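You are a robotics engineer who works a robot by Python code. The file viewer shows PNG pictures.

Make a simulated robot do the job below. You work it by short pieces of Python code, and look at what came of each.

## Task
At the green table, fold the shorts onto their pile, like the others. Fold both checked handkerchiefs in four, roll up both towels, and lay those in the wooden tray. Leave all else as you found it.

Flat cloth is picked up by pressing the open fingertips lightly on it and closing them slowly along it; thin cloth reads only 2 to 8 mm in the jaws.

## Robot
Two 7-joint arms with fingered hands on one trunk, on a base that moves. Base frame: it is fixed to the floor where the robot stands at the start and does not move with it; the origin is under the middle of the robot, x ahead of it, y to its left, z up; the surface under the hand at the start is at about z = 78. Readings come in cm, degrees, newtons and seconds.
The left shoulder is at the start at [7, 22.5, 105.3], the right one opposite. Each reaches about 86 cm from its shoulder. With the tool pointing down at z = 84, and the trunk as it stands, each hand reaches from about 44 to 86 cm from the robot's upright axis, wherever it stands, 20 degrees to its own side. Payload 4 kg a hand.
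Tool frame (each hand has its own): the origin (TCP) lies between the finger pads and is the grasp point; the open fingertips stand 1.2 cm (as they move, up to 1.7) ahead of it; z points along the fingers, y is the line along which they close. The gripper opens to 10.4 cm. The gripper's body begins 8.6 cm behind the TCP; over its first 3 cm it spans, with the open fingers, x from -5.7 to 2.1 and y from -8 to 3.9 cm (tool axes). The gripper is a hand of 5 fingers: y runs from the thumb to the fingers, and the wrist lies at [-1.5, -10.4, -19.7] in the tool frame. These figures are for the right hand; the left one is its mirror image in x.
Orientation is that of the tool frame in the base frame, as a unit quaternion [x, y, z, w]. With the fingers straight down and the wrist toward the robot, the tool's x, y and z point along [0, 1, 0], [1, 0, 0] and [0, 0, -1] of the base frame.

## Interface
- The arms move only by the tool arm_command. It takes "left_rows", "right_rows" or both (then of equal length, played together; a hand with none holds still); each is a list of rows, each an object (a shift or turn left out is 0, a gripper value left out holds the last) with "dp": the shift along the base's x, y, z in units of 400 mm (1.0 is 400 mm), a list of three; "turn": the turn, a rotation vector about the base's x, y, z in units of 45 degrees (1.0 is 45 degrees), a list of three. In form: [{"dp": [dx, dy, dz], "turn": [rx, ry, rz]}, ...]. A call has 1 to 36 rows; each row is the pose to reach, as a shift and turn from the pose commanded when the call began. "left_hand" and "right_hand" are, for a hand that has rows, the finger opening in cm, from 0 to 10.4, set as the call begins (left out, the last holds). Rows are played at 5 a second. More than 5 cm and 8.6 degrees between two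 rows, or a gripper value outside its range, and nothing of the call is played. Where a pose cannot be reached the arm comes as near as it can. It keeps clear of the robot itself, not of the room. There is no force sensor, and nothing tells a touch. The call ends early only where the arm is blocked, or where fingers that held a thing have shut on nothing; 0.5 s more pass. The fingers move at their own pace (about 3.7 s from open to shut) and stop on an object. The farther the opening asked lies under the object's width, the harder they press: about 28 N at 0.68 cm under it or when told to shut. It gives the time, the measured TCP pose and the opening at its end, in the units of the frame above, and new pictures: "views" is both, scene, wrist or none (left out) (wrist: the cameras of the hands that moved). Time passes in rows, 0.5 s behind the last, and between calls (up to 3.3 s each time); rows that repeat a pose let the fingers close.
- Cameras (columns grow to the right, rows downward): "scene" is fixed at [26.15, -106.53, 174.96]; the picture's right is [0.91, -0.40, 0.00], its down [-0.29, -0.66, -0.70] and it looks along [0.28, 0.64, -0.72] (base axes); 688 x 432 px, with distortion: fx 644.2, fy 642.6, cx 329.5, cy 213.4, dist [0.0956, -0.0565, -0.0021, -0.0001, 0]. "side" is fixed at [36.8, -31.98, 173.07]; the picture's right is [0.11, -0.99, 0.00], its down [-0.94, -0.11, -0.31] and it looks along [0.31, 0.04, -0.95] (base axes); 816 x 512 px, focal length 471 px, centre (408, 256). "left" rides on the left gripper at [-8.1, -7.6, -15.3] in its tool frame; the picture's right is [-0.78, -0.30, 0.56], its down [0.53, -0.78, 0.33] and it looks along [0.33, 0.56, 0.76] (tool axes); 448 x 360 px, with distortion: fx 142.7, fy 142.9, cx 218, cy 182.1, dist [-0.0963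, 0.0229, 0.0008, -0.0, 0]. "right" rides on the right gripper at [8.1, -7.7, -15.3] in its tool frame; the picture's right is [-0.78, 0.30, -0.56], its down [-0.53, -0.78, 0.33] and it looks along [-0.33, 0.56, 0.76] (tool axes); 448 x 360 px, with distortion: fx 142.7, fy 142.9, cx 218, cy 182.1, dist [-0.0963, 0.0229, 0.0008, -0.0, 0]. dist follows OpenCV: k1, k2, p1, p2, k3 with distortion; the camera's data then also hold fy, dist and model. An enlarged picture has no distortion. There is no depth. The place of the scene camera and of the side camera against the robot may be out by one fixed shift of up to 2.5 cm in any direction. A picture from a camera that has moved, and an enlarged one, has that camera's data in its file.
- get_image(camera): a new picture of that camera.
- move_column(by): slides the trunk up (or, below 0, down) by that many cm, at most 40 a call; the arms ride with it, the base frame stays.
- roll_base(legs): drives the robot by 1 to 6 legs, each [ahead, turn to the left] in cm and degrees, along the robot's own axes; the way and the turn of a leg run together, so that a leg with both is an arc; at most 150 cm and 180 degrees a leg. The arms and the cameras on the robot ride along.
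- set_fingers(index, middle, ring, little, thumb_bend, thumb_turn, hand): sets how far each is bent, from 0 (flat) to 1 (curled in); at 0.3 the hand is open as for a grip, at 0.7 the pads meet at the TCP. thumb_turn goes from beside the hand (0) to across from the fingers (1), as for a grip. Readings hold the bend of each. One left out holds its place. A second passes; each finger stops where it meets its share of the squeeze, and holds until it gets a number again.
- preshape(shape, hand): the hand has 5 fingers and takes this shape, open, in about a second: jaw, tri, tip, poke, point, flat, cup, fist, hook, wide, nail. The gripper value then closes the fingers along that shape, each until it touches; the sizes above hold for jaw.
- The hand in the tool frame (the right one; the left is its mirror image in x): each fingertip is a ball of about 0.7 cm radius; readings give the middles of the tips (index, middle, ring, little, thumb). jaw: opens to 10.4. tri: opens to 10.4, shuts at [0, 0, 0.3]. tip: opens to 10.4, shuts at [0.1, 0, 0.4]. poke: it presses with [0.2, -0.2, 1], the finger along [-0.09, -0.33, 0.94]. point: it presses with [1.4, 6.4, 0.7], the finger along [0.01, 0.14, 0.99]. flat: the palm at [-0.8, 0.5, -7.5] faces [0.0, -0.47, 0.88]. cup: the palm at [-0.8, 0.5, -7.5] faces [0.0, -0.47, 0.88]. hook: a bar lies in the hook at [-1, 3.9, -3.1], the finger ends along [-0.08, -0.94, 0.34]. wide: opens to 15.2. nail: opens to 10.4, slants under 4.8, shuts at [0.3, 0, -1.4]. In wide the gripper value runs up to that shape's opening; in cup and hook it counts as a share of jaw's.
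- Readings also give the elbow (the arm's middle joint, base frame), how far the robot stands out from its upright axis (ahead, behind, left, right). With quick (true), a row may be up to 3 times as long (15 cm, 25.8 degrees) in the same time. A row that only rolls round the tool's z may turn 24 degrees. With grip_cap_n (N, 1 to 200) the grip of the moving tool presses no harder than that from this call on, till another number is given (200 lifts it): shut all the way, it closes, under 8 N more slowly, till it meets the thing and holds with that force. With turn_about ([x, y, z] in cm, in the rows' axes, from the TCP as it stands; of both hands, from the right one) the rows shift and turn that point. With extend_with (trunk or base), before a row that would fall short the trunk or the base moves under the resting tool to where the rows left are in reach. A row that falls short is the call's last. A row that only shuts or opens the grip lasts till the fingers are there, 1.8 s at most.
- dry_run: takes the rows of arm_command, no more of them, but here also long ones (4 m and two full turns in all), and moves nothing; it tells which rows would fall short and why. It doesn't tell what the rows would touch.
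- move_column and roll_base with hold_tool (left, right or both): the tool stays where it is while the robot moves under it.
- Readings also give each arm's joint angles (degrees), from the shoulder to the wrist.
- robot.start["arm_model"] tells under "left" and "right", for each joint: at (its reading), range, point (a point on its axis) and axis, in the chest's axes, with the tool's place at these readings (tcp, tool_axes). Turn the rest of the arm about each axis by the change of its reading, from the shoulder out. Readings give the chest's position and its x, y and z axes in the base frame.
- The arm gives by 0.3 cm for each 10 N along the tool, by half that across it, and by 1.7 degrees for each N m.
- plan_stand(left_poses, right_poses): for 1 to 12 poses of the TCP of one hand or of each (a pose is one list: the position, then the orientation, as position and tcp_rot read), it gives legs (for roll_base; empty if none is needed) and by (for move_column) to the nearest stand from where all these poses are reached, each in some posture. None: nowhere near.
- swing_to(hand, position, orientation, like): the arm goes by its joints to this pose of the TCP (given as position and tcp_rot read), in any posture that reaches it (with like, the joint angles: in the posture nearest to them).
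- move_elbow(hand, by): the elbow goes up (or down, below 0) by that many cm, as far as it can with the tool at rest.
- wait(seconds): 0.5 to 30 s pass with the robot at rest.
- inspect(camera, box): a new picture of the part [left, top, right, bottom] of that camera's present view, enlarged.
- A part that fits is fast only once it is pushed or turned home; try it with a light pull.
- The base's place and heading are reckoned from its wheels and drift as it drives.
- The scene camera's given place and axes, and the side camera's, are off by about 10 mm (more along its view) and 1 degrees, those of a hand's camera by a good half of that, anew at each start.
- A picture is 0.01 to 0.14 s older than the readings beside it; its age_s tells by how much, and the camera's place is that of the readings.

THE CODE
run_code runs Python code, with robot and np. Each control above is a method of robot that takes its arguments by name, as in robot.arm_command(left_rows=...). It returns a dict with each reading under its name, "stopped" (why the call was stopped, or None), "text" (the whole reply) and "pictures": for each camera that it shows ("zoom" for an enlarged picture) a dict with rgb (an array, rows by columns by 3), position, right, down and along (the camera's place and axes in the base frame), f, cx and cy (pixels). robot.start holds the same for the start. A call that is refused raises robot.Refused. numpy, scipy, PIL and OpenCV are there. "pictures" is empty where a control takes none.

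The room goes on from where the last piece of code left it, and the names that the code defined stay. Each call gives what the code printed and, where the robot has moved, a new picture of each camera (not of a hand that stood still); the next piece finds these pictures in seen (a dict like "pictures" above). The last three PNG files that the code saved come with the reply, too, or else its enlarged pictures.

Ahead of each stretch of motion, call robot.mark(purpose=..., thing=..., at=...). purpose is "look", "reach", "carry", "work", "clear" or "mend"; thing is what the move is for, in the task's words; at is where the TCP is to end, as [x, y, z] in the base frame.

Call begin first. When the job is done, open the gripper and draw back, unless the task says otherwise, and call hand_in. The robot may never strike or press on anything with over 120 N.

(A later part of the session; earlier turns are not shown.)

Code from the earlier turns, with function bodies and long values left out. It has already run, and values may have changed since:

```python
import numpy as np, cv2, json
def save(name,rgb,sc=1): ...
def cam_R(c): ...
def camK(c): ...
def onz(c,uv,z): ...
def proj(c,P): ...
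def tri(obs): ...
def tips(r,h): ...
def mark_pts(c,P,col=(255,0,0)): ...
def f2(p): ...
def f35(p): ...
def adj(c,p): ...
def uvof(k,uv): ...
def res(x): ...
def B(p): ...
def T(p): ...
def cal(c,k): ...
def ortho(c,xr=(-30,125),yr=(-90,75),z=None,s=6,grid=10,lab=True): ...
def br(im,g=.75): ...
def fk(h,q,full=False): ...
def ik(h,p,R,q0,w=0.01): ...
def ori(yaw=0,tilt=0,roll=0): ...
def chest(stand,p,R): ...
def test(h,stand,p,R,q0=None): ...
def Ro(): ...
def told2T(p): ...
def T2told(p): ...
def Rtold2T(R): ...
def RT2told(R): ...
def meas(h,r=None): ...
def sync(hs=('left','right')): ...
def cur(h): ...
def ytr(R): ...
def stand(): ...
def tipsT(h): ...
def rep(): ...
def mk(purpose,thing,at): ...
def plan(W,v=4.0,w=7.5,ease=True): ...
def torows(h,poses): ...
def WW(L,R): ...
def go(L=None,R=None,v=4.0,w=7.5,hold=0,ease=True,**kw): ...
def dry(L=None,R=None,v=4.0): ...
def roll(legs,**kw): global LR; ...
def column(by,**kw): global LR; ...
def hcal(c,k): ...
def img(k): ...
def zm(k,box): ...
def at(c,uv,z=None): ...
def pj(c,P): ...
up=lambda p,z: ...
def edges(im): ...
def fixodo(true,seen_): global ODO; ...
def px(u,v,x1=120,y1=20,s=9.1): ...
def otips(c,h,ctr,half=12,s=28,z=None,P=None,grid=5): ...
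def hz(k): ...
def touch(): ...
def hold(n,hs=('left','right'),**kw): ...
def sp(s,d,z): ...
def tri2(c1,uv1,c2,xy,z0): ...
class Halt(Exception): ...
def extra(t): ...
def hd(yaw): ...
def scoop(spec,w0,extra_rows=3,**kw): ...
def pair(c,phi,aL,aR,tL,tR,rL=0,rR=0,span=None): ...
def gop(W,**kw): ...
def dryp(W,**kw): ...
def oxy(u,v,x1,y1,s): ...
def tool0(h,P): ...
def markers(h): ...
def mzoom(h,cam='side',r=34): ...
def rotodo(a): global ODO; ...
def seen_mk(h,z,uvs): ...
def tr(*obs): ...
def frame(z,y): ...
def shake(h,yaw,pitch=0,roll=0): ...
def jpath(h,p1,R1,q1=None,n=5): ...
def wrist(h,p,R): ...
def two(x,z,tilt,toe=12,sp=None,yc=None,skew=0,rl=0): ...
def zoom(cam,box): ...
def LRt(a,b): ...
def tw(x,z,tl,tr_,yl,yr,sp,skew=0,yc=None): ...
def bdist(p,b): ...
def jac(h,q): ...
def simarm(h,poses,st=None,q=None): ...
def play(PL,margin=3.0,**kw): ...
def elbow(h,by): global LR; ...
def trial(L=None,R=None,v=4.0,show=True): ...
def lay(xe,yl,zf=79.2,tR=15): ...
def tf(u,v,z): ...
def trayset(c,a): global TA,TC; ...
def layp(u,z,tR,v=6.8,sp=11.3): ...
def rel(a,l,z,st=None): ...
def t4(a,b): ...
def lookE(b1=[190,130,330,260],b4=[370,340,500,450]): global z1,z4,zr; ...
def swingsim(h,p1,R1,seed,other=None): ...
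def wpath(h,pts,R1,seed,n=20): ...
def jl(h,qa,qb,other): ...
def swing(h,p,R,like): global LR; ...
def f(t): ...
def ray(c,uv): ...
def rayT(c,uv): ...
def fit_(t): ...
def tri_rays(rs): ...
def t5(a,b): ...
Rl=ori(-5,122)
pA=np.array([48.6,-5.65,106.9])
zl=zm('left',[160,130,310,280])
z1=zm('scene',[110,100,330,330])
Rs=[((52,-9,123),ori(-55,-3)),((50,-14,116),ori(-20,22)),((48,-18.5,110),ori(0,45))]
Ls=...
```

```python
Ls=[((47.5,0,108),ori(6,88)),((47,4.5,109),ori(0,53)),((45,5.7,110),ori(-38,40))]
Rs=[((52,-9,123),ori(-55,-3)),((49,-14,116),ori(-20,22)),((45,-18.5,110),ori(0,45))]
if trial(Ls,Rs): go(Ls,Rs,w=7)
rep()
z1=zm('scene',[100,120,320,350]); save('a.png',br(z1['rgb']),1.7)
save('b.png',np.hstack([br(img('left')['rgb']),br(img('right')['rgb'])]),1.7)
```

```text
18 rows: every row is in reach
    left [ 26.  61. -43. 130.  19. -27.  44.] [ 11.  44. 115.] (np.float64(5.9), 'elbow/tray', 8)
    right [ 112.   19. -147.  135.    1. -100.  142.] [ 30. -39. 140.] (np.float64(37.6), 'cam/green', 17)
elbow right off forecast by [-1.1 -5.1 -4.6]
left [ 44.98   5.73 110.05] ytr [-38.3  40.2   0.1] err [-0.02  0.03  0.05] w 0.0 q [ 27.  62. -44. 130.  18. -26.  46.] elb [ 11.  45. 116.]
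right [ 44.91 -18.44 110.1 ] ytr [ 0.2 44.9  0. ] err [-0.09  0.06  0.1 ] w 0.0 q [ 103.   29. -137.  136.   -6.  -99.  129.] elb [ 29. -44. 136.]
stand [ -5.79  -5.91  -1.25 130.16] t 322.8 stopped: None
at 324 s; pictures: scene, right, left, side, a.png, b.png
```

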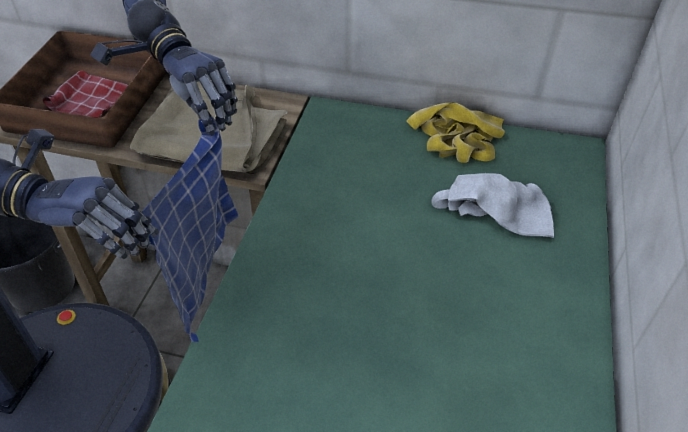

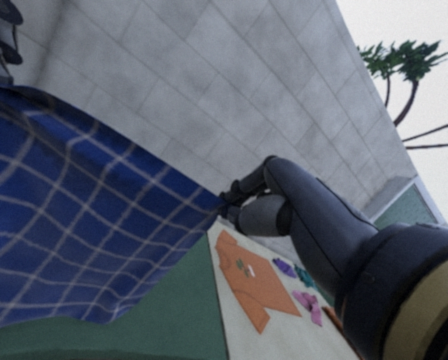

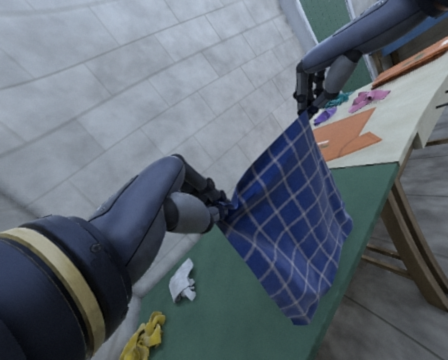

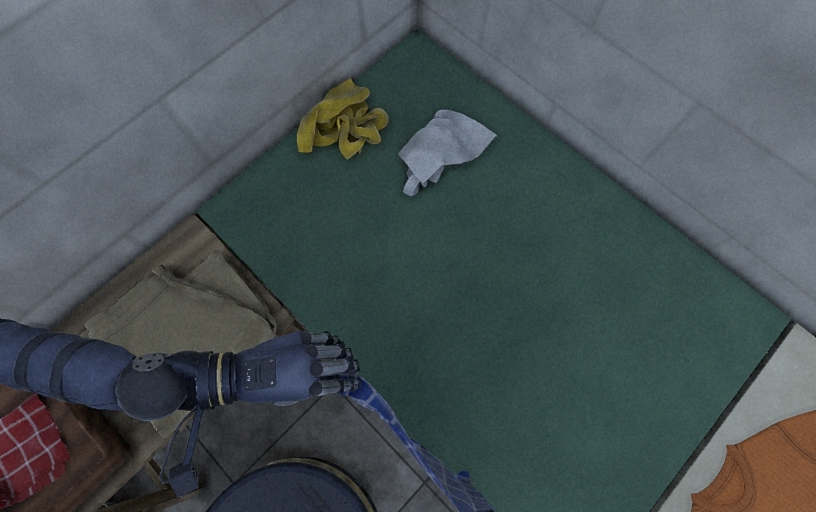

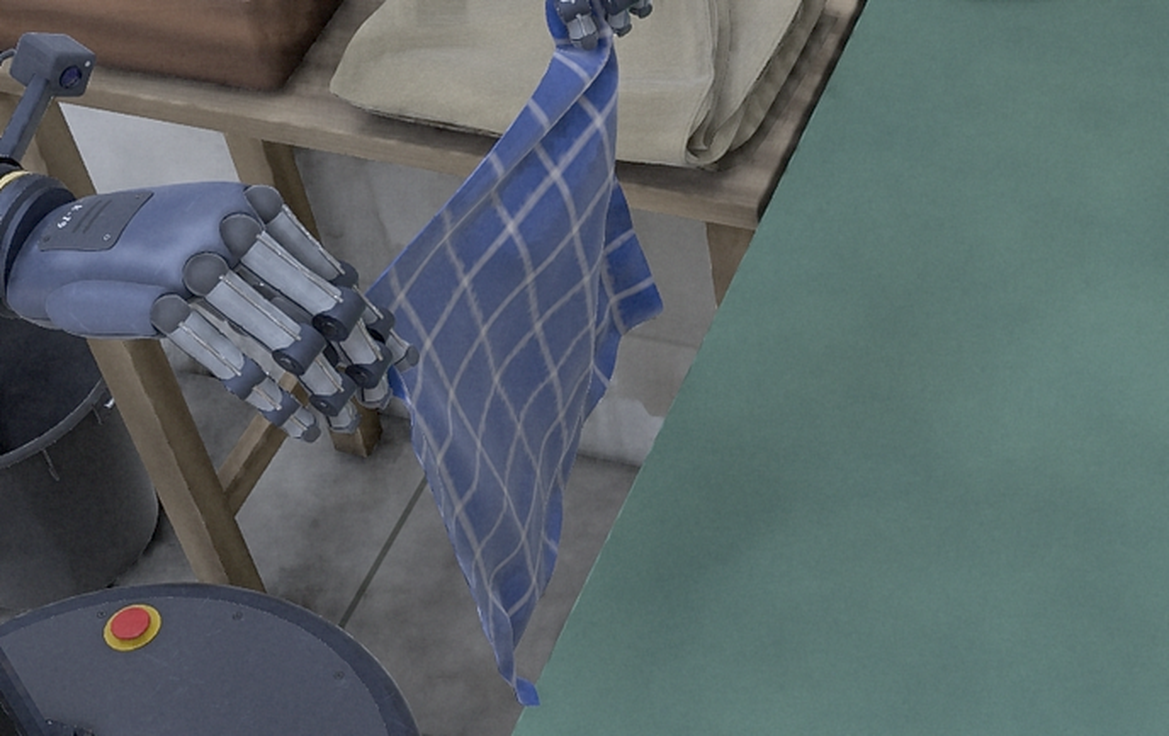

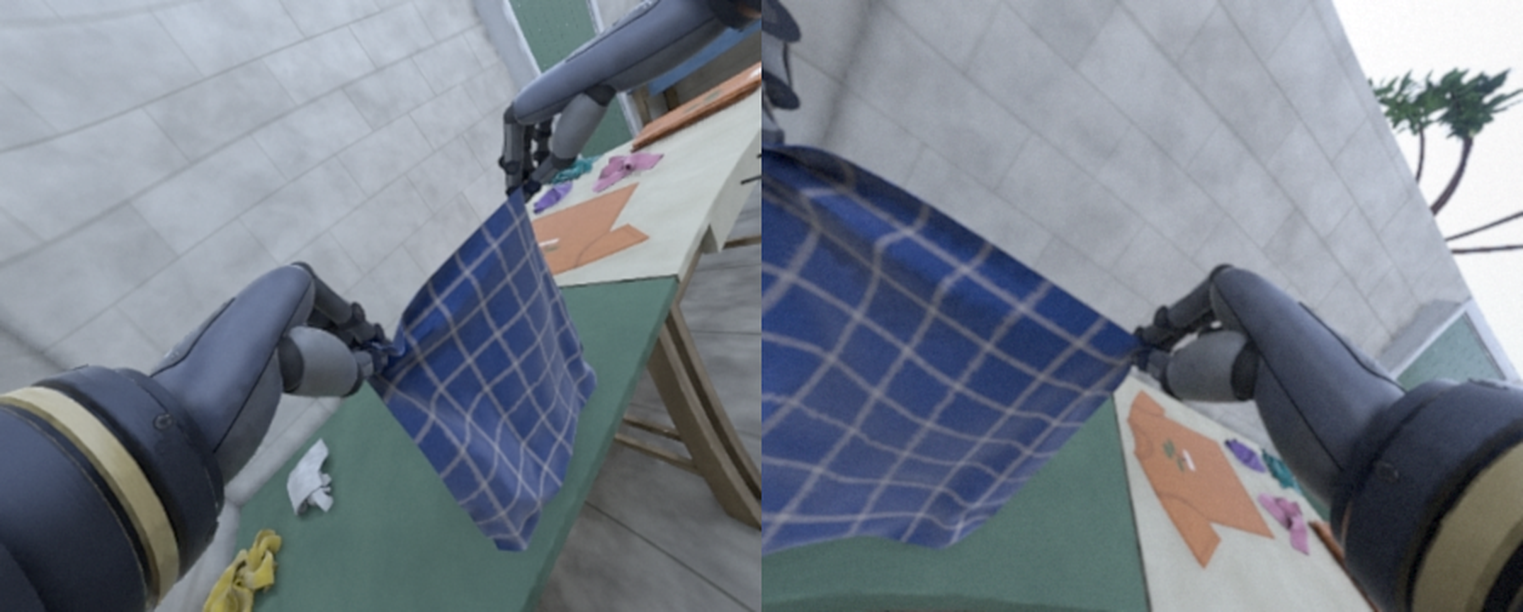

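```python
z1=zm('scene',[180,105,250,175]); z2=zm('scene',[110,175,190,265]); zl=zm('left',[190,90,340,250]); zr=zm('right',[160,150,280,260])
save('a.png',np.hstack([br(z1['rgb'])[:,100:600],br(z2['rgb'])[:,100:600]]),1.5); save('b.png',np.hstack([br(zl['rgb']),br(zr['rgb'])]),1.8)
```

```text
at 325 s; pictures: a.png, b.png
```

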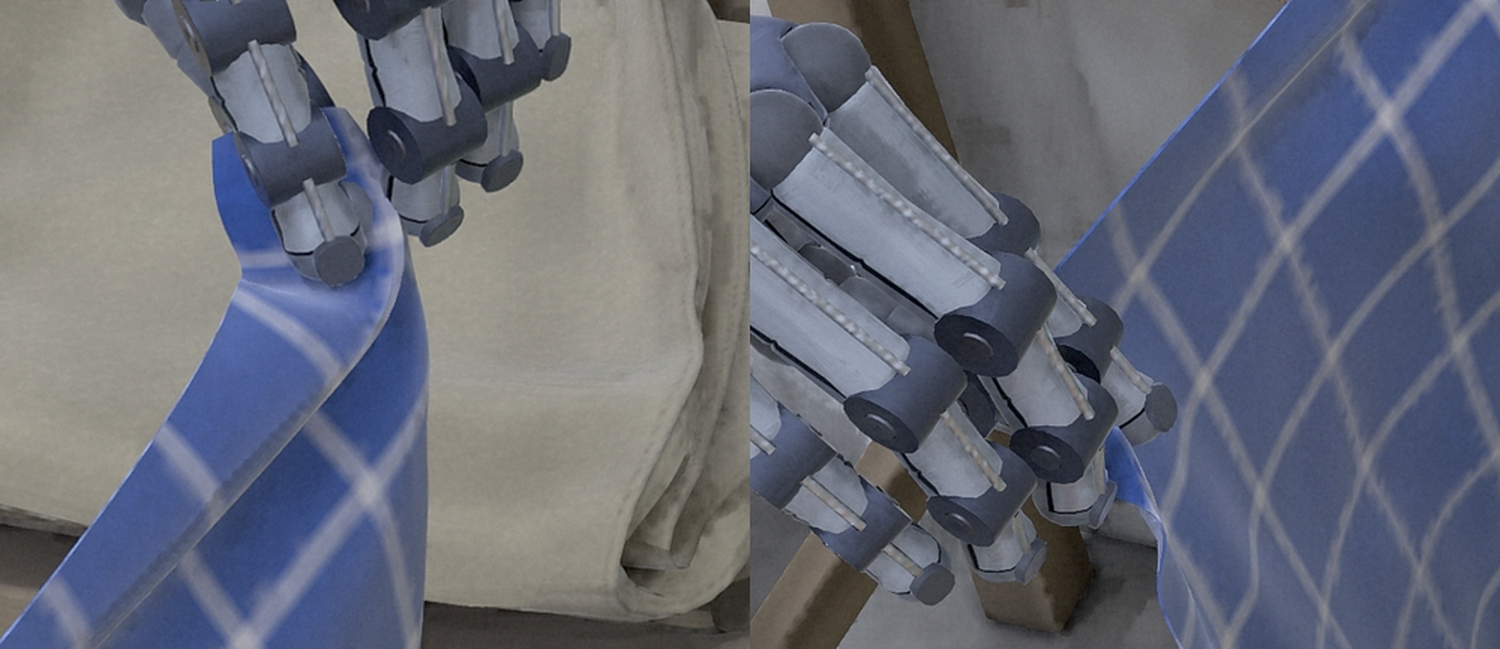

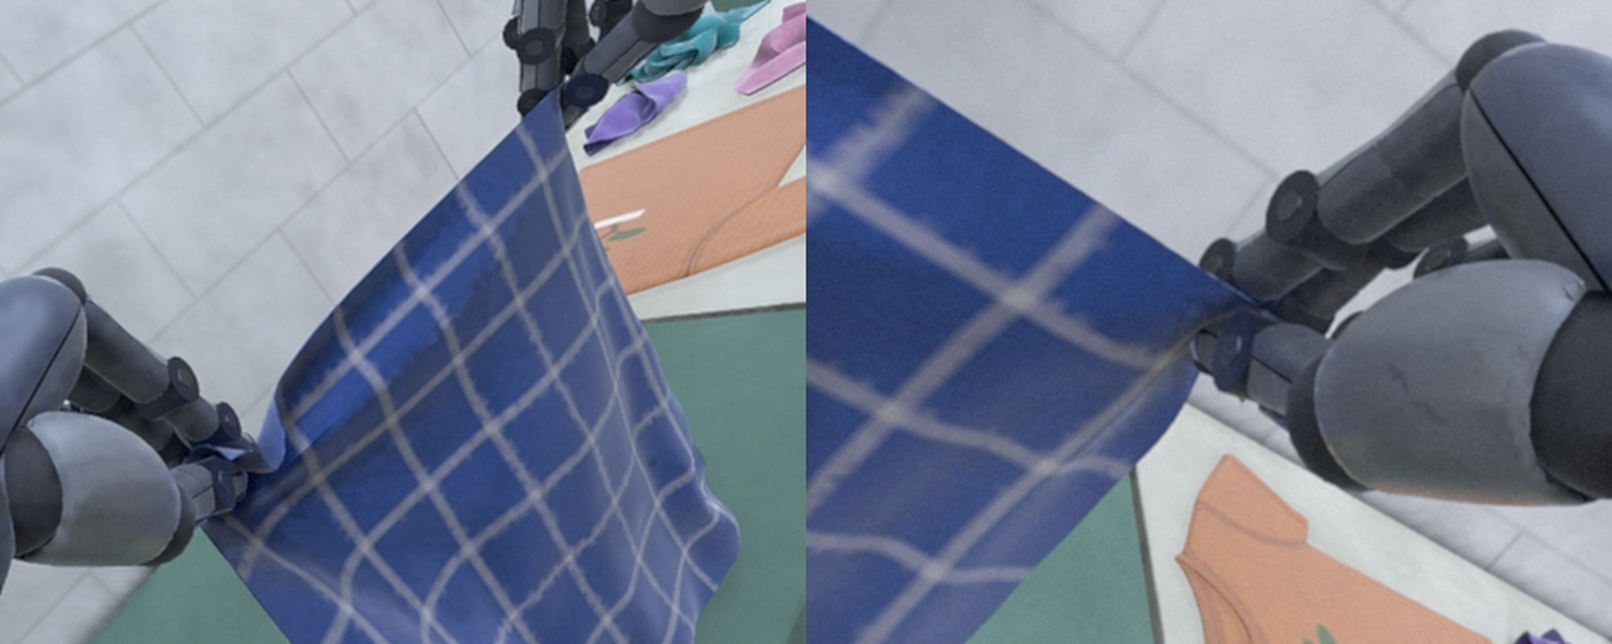

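```python
def bl(x,z,tL=40,tR=45,yL=-38,yR=0,sp=24.7,dx=0): return ((x+dx/2,-6.4+sp/2,z),ori(yL,tL)),((x-dx/2,-6.4-sp/2,z),ori(yR,tR))
W=[bl(41.5,103,38,42),bl(41,92,35,38),bl(42.5,86.5,32,35),bl(50,84,32,35),bl(65.5,82.6,35,38)]
mk('work','blue handkerchief',W[-1][0][0])
trial([w[0] for w in W],[w[1] for w in W],v=2.8)
```

```text
19 rows: every row is in reach
    left [ 46.  21. -70.  38.   2.  21.  53.] [ 25.  26. 109.] (np.float64(6.5), 'wrist/pile', 15)
    right [  68.    7. -141.   52.  -13.  -52.  149.] [ 31. -32. 117.] (np.float64(8.5), 'wrist/green', 18)
at 325 s; pictures: scene, side
```

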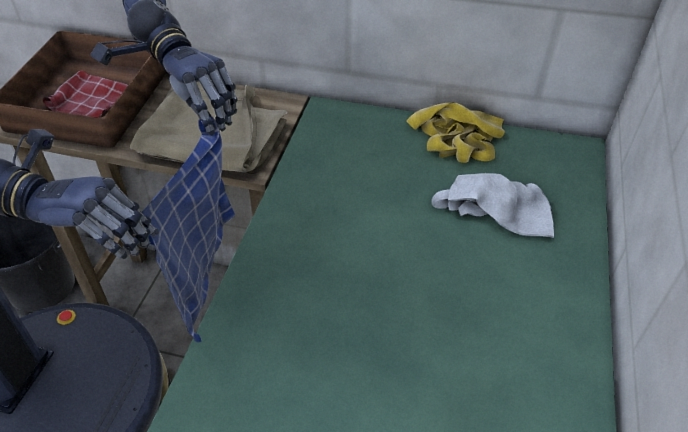

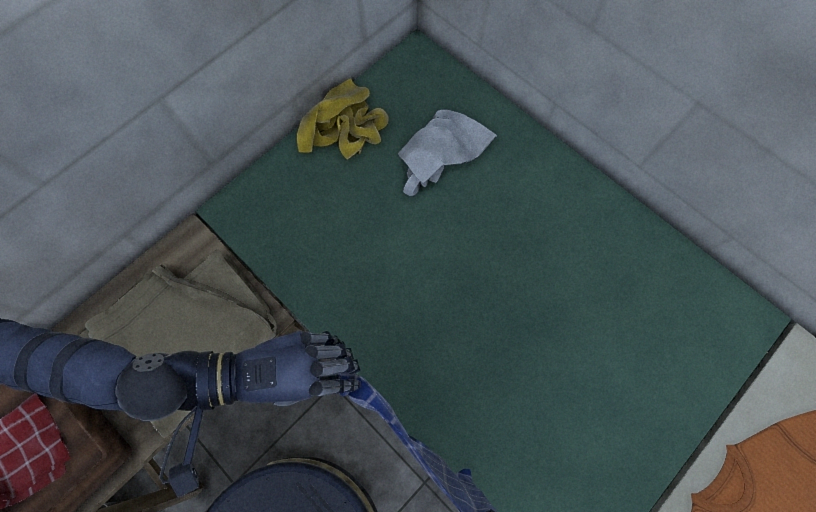

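```python
W=[bl(41,106.5,38,42),bl(40.5,93,35,38),bl(42.5,86.5,32,35),bl(50,84,32,35),bl(65.5,82.6,35,38)]
gop(W,v=2.6)
rep()
z1=zm('scene',[140,170,400,400]); save('a.png',br(z1['rgb']),1.7)
cl=img('left');cr=img('right');c4=img('side')
save('b.png',np.hstack([ortho(c_,(38,72),(-26,14),s=13,grid=5) for c_ in (cl,cr,c4)]))
```

```text
elbow right off forecast by [-2.4 -3.4 -3.3]
left [65.41  5.94 82.73] ytr [-38.3  35.1  -0. ] err [-0.09 -0.01  0.13] w 0.0 q [ 46.  22. -70.  39.   1.  21.  53.] elb [ 25.  26. 109.]
right [ 65.43 -18.64  82.69] ytr [ 0.3 37.7  0. ] err [-0.07  0.11  0.09] w 0.0 q [  60.   14. -117.   52.  -27.  -48.  135.] elb [ 28. -35. 113.]
stand [ -5.82  -5.87  -1.25 130.16] t 329.8 stopped: None
at 331 s; pictures: scene, right, left, side, a.png, b.png
```

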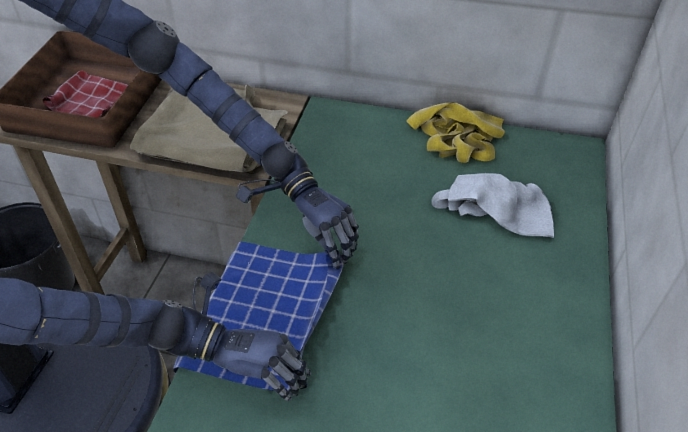

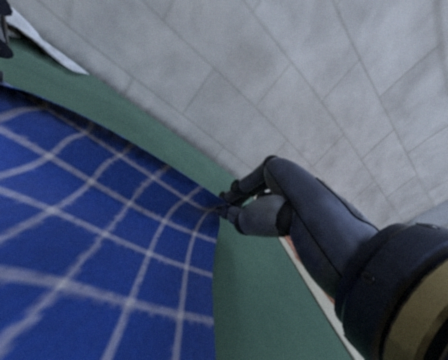

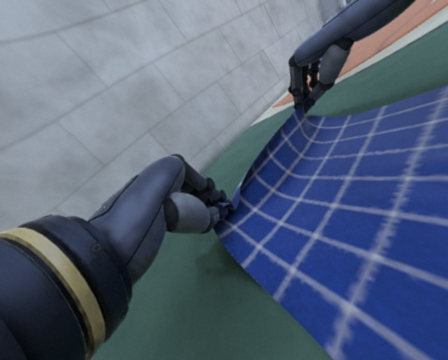

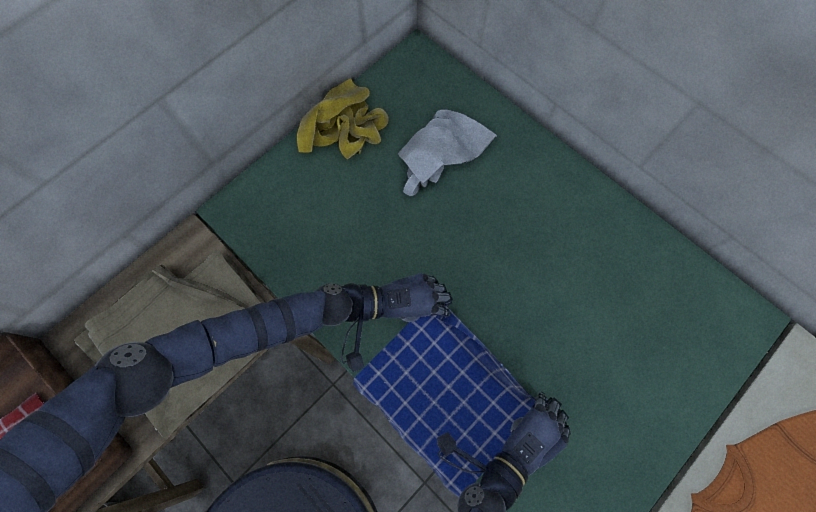

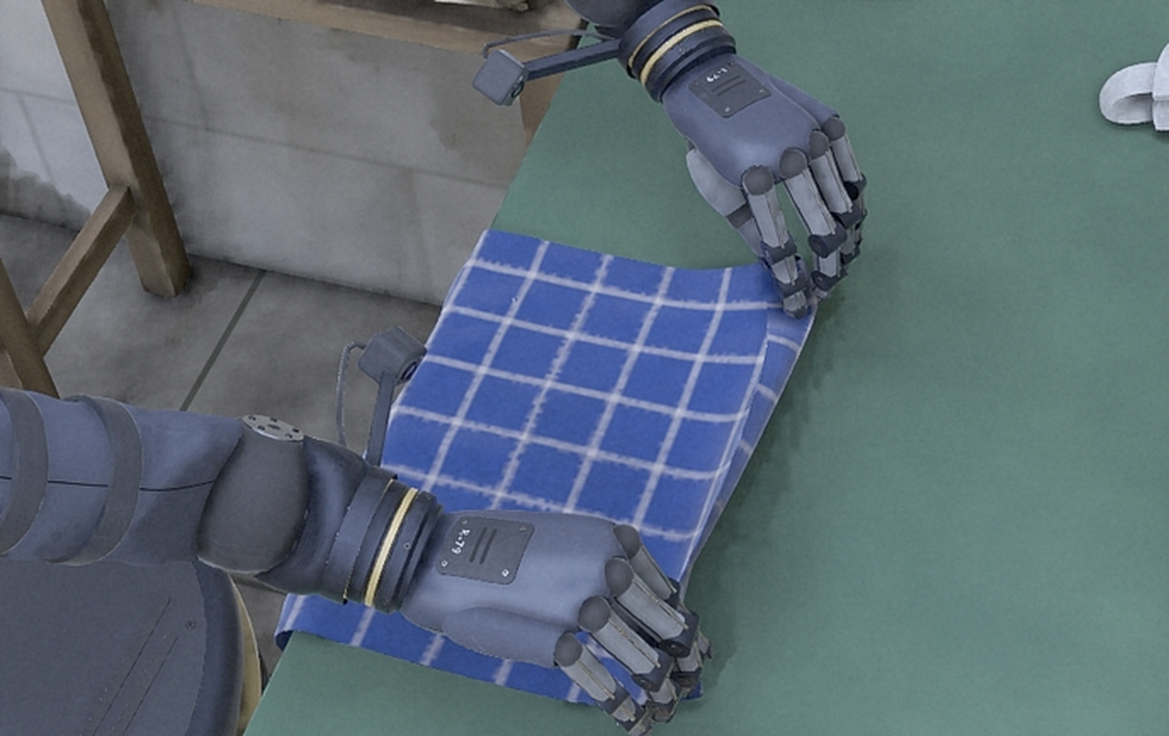

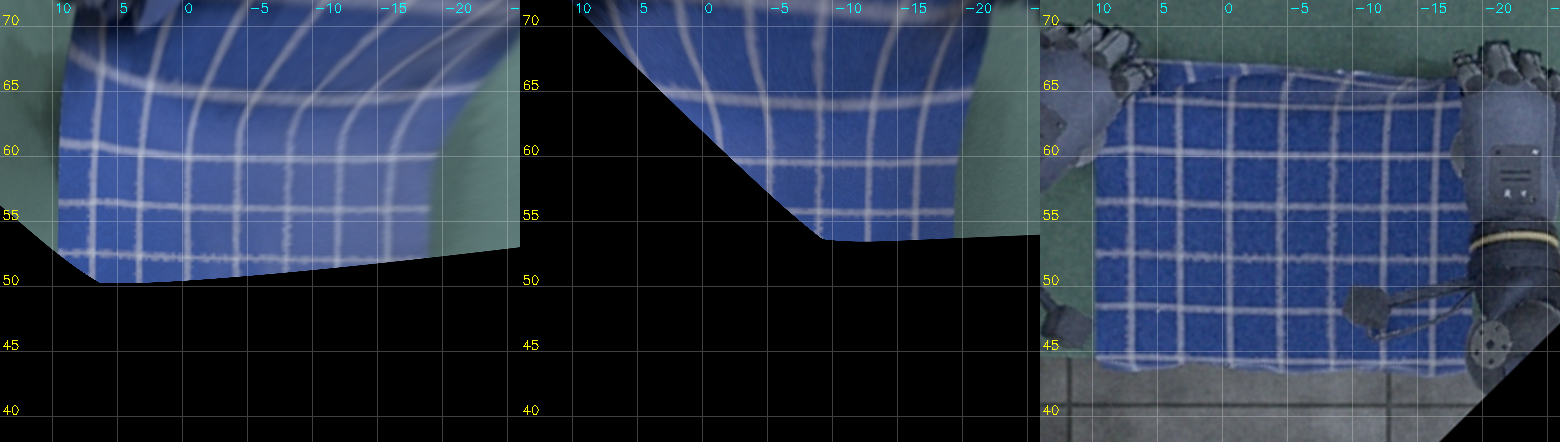

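```python
def bl2(x,z,yc,sp,tL,tR,yL,yR,dx=0): return ((x+dx/2,yc+sp/2,z),ori(yL,tL)),((x-dx/2,yc-sp/2,z),ori(yR,tR))
gop([bl(66.7,82.6,35,38)],v=.6)
W=[bl2(64.5,86.5,-6.2,24.7,35,40,-38,0),bl2(56,89,-5.8,24.8,35,43,-40,0,.3),bl2(48,85.5,-5.3,24.9,35,45,-42,-3,.6),bl2(44.6,81.0,-5.2,25,35,45,-42,-5,.7)]
mk('work','blue handkerchief',W[-1][0][0])
if trial([w[0] for w in W],[w[1] for w in W],v=2.2): gop(W,v=2.2)
rep()
z1=zm('scene',[120,190,340,410]); save('a.png',br(z1['rgb']),1.7)
cl=img('left');cr=img('right');c4=zm('side',[320,340,540,512])
save('b.png',np.hstack([ortho(c_,(36,66),(-26,14),s=13,grid=5) for c_ in (cl,cr,c4)]))
```

```text
14 rows: every row is in reach
    left [ 10.  41. -48.  87.  -7.   8.  43.] [  8.  37. 105.] (np.float64(3.1), 'wrist/pile', 13)
    right [  48.   23. -122.   87.  -37.  -91.  131.] [ 23. -40. 109.] (np.float64(9.5), 'wrist/green', 0)
left [44.85  7.33 81.09] ytr [-41.9  35.    0.1] err [-0.1   0.03  0.09] w 0.0 q [ 10.  42. -47.  88.  -6.   8.  42.] elb [  8.  37. 105.]
right [ 44.2  -17.61  81.09] ytr [-4.6 44.8 -0.1] err [-0.05  0.09  0.09] w 0.0 q [  49.   22. -122.   87.  -37.  -91.  131.] elb [ 23. -40. 109.]
stand [ -5.79  -5.9   -1.25 130.12] t 335.3 stopped: None
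at 335 s; pictures: scene, right, left, side, a.png, b.png
```

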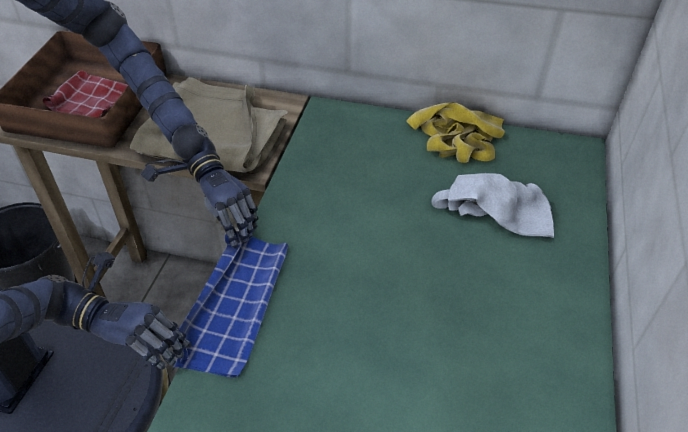

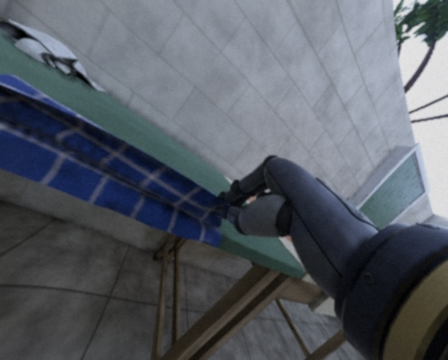

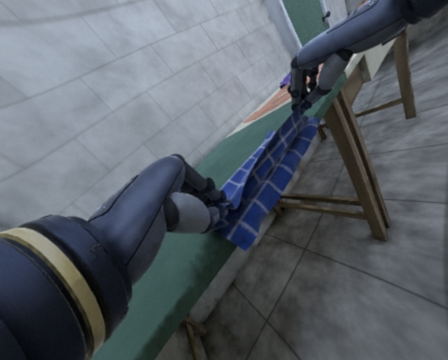

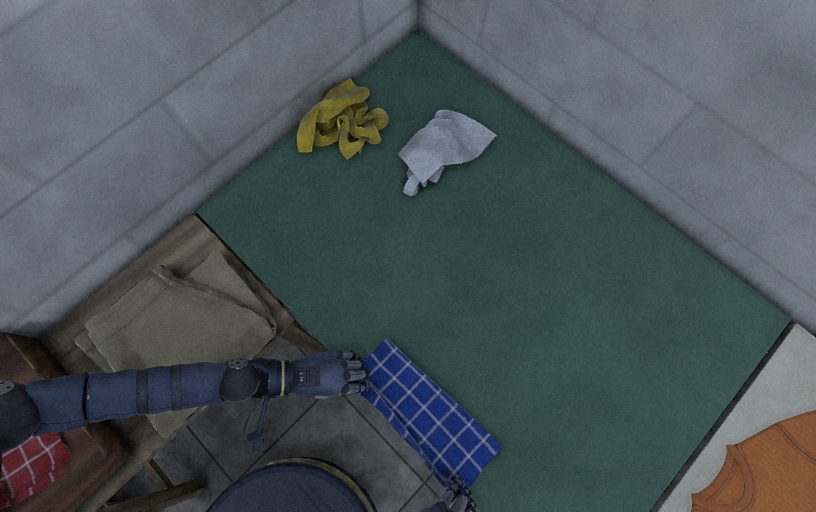

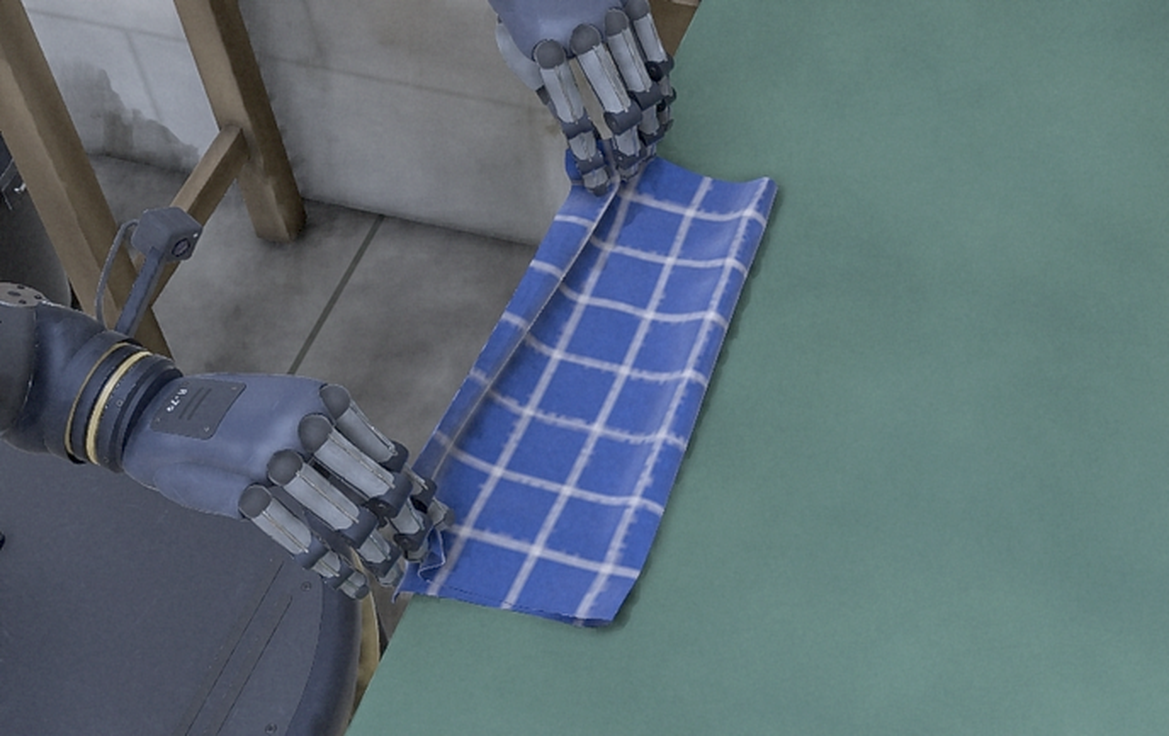

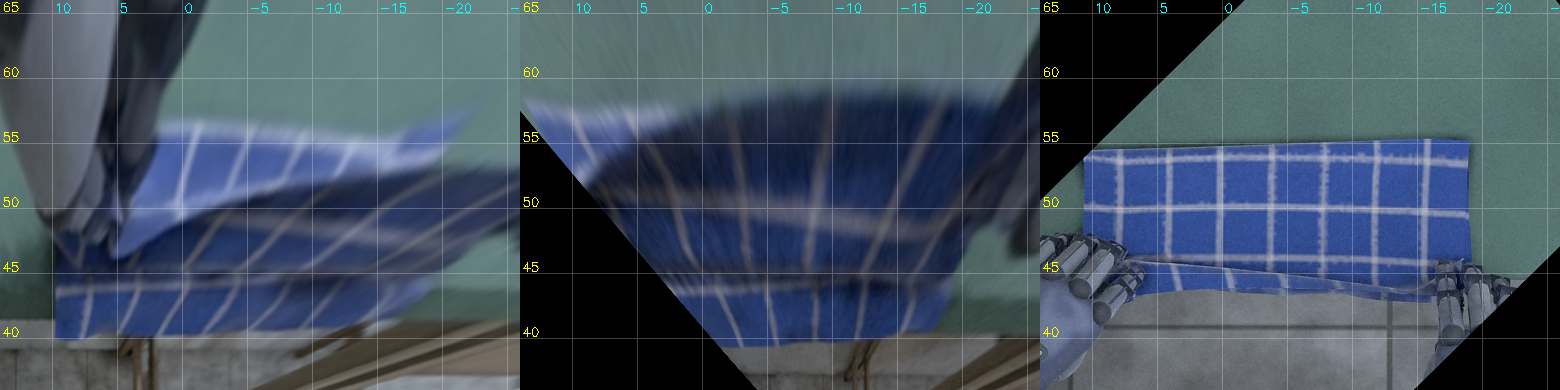

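```python
zl=zm('left',[200,90,340,260]); zr=zm('right',[0,90,240,270])
save('a.png',br(zl['rgb']),2.4); save('b.png',br(zr['rgb']),2.4)
z4=zm('side',[340,350,490,500]); save('c.png',br(z4['rgb']),1.6)
```

```text
at 335 s; pictures: a.png, b.png, c.png
```

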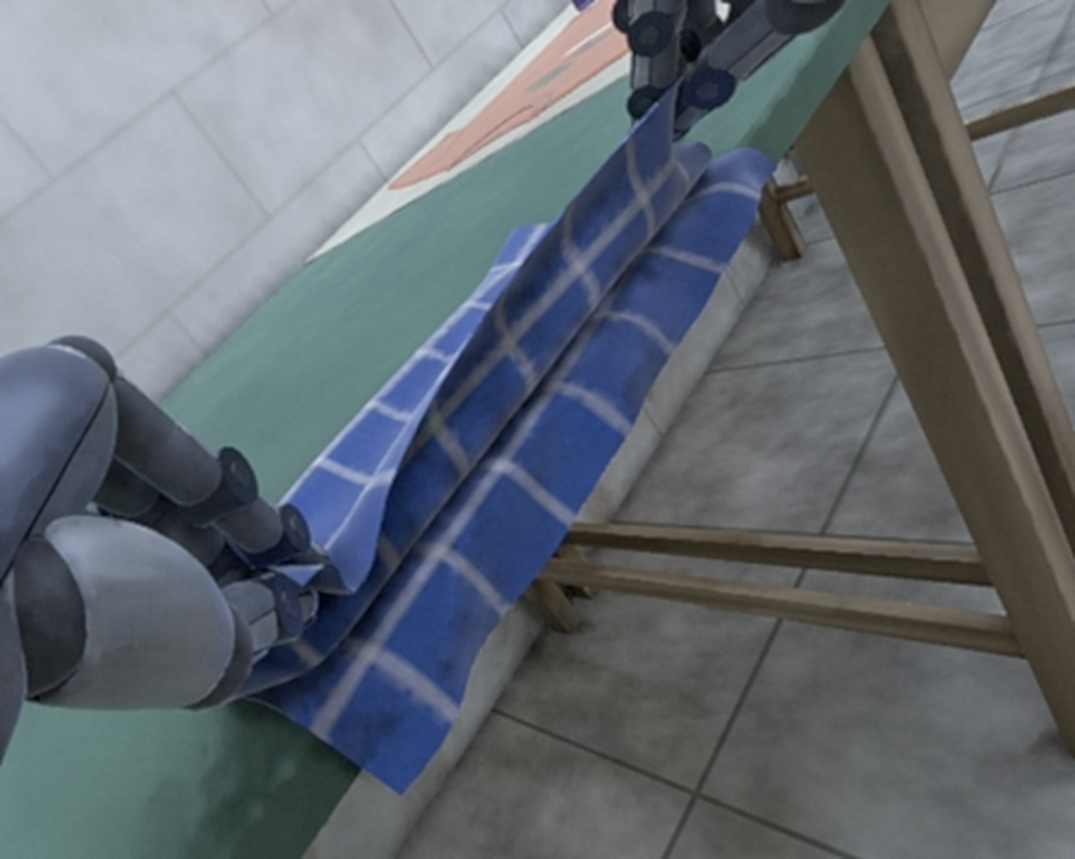

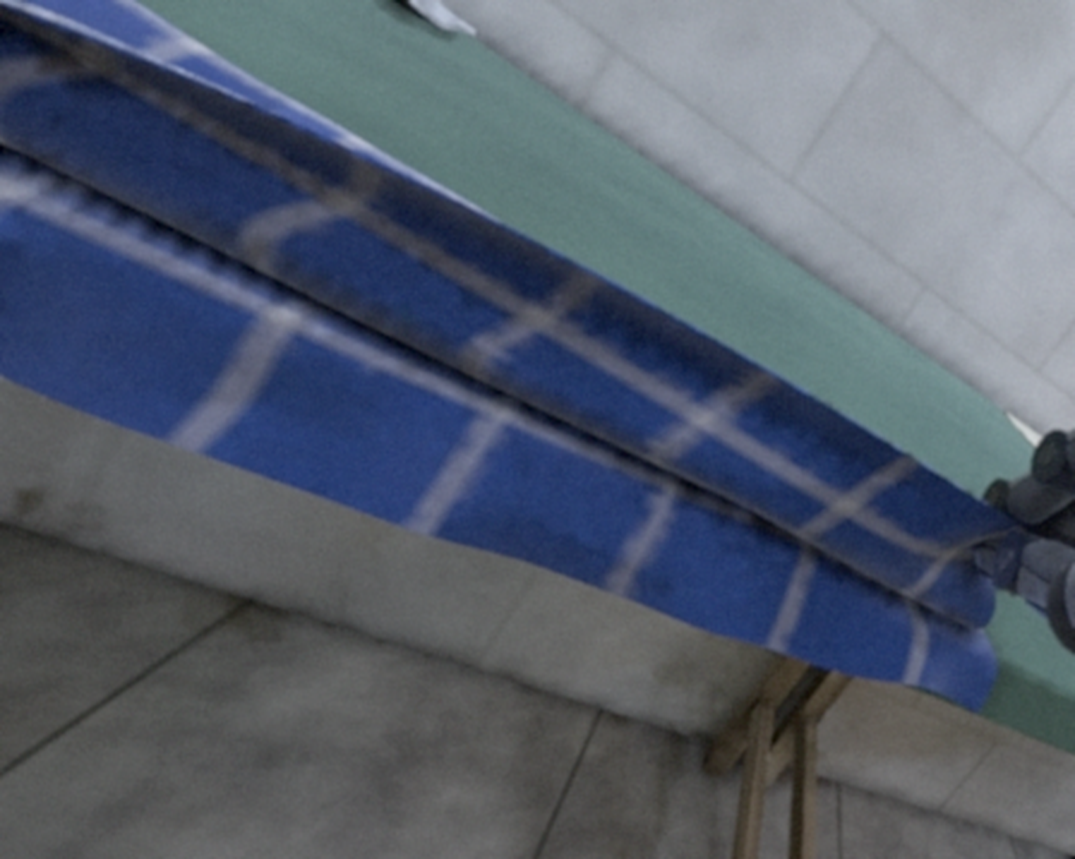

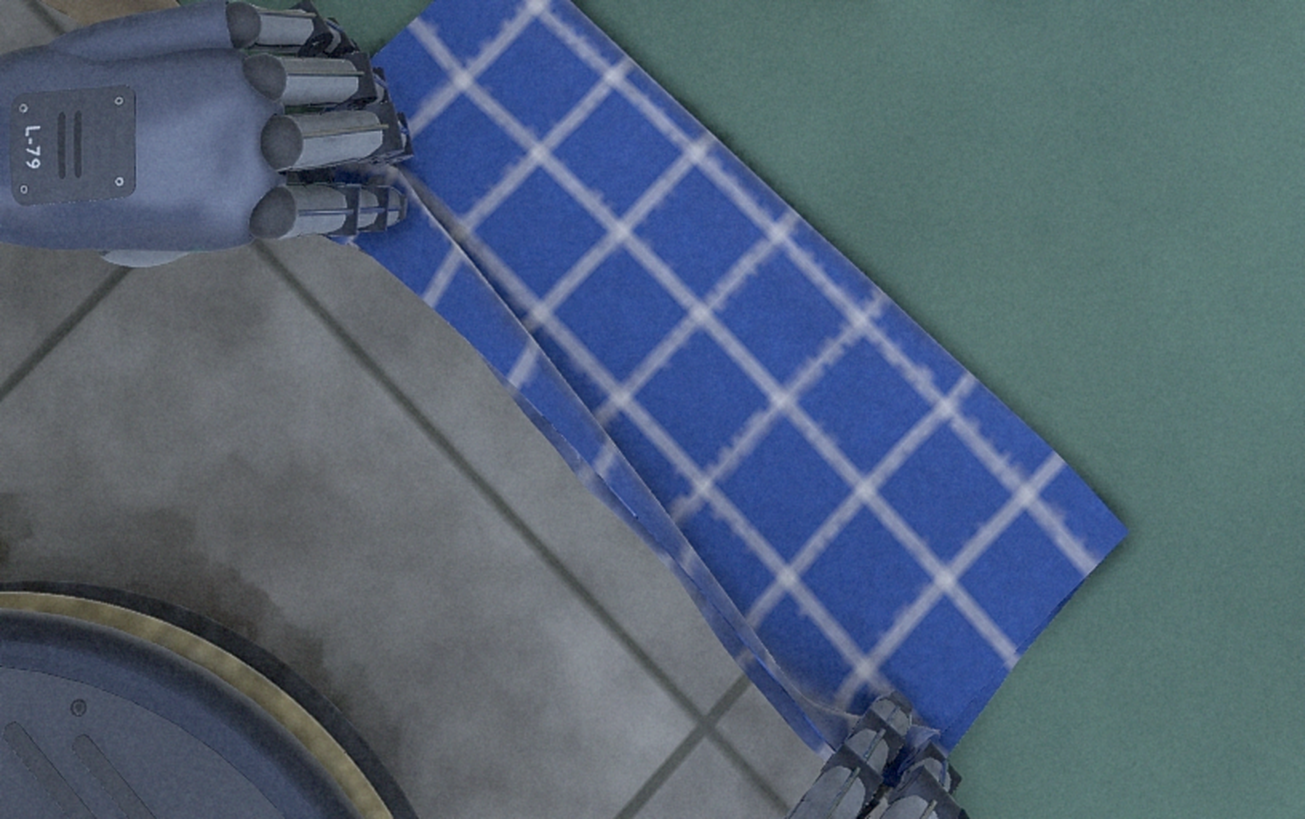

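```python
mk('mend','blue handkerchief',(68,6,82.5))
W=[bl2(47.5,84.5,-5.3,24.9,35,43,-42,-3,.6),bl2(56,86.5,-5.7,24.8,35,42,-40,0,.3),bl2(64,84.3,-6,24.8,35,40,-38,0),bl2(67.5,82.4,-6.1,24.8,35,38,-38,0)]
if trial([w[0] for w in W],[w[1] for w in W],v=2.4): gop(W,v=2.4)
rep()
c4=zm('side',[330,290,560,512]); save('b.png',ortho(c4,(38,72),(-26,14),s=26,grid=5))
```

```text
12 rows: every row is in reach
    left [ 50.  15. -70.  23.  -1.  29.  55.] [ 27.  22. 110.] (np.float64(4.1), 'wrist/pile', 0)
    right [  60.   10. -117.   43.  -27.  -44.  138.] [ 28. -33. 113.] (np.float64(8.3), 'wrist/green', 11)
left [67.4   6.25 82.51] ytr [-38.4  35.1   0.2] err [-0.1  -0.05  0.11] w 0.0 q [ 50.  15. -70.  25.  -1.  29.  55.] elb [ 27.  23. 110.]
right [ 67.48 -18.42  82.46] ytr [ 0.4 37.9 -0.2] err [-0.02  0.08  0.06] w 0.0 q [  60.   10. -117.   43.  -28.  -44.  137.] elb [ 28. -33. 113.]
stand [ -5.8   -5.9   -1.25 130.17] t 338.2 stopped: None
at 338 s; pictures: scene, right, left, side, b.png
```

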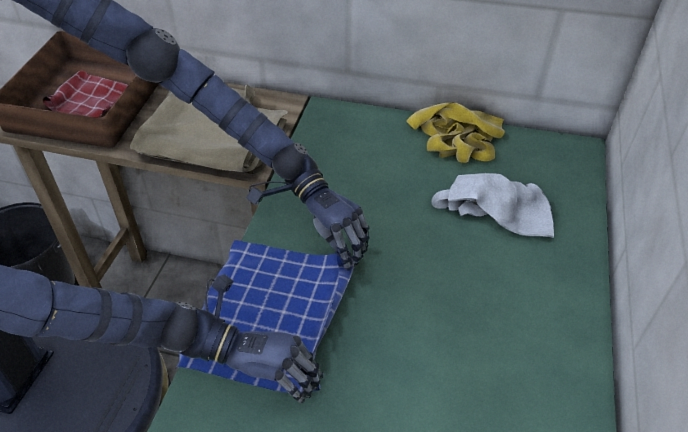

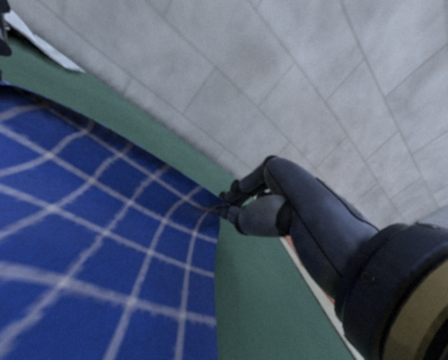

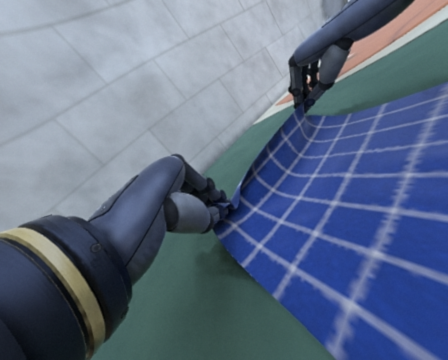

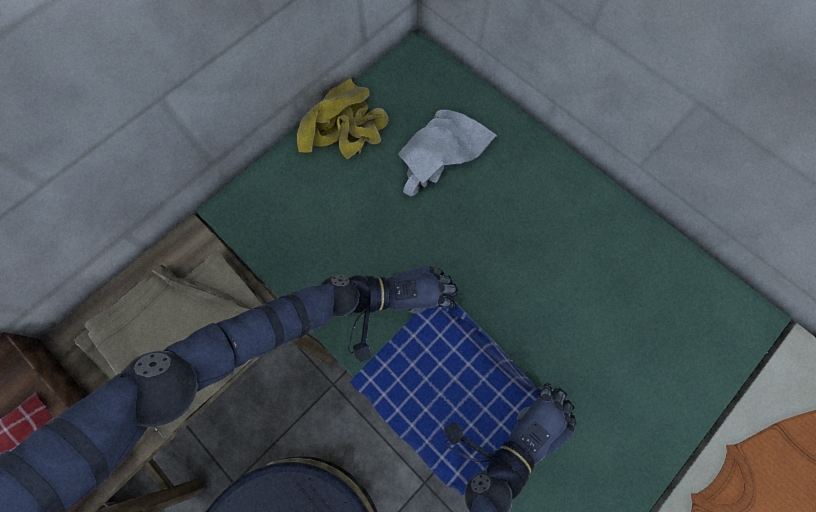

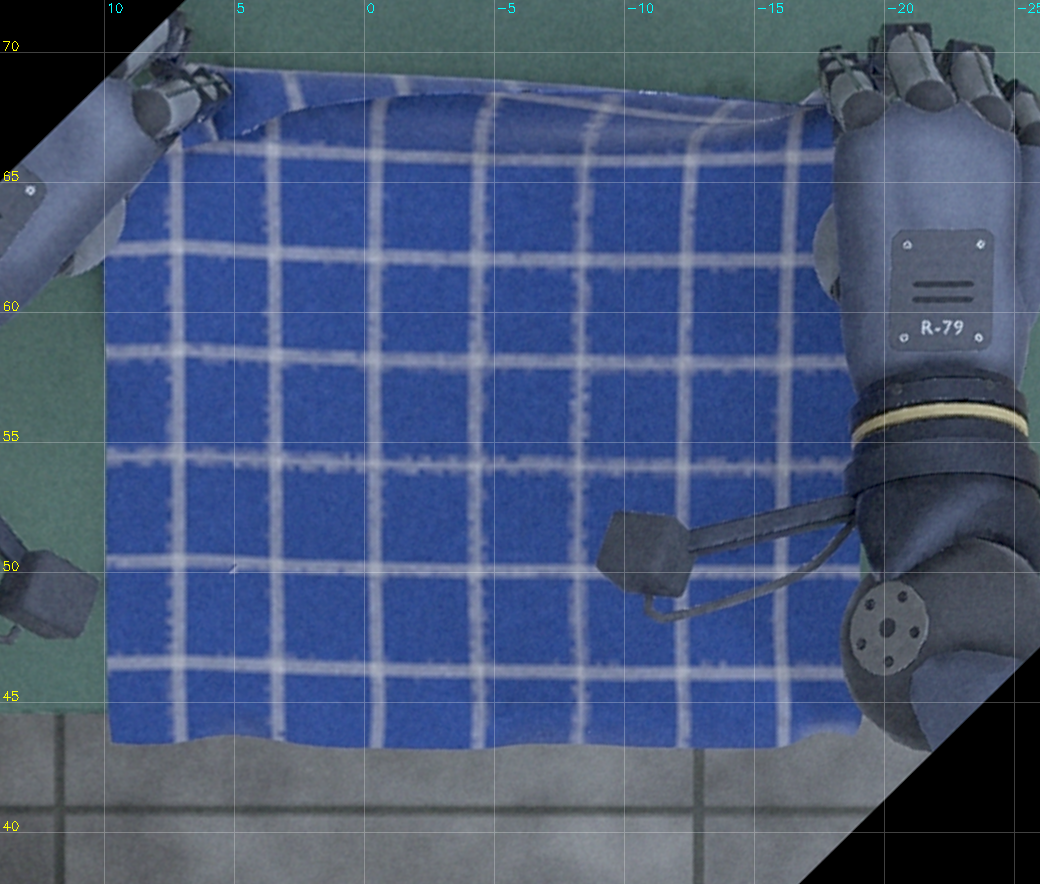

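```python
mk('work','blue handkerchief',(45.5,7.3,80))
W=[bl2(65.5,84.8,-5.9,24.8,35,40,-38,0),bl2(58,86.2,-5.5,24.8,35,42,-40,0,.3),bl2(51.5,83.8,-5.1,24.9,35,45,-42,-3,.6),bl2(48,81.5,-4.9,25,35,45,-42,-5,.7)]
if trial([w[0] for w in W],[w[1] for w in W],v=2.0): gop(W,v=2.0)
rep()
c4=zm('side',[330,310,540,512]); save('b.png',ortho(c4,(38,64),(-26,14),s=26,grid=5))
zl=zm('left',[200,90,340,260]); save('a.png',br(zl['rgb']),2.4)
```

```text
13 rows: every row is in reach
    left [ 18.  41. -53.  82.  -4.   9.  44.] [ 11.  37. 106.] (np.float64(3.4), 'wrist/pile', 12)
    right [  51.   21. -120.   83.  -35.  -87.  131.] [ 24. -39. 109.] (np.float64(9.0), 'wrist/green', 0)
left [48.31  7.64 81.6 ] ytr [-42.2  35.3   0.1] err [-0.04  0.04  0.1 ] w 0.0 q [ 17.  41. -53.  82.  -3.  10.  43.] elb [ 11.  37. 106.]
right [ 47.61 -17.39  81.6 ] ytr [-4.7 45.  -0.1] err [-0.04  0.01  0.1 ] w 0.0 q [  51.   21. -121.   83.  -35.  -87.  131.] elb [ 24. -40. 110.]
stand [ -5.79  -5.9   -1.25 130.21] t 341.3 stopped: None
at 341 s; pictures: scene, right, left, side, b.png, a.png
```

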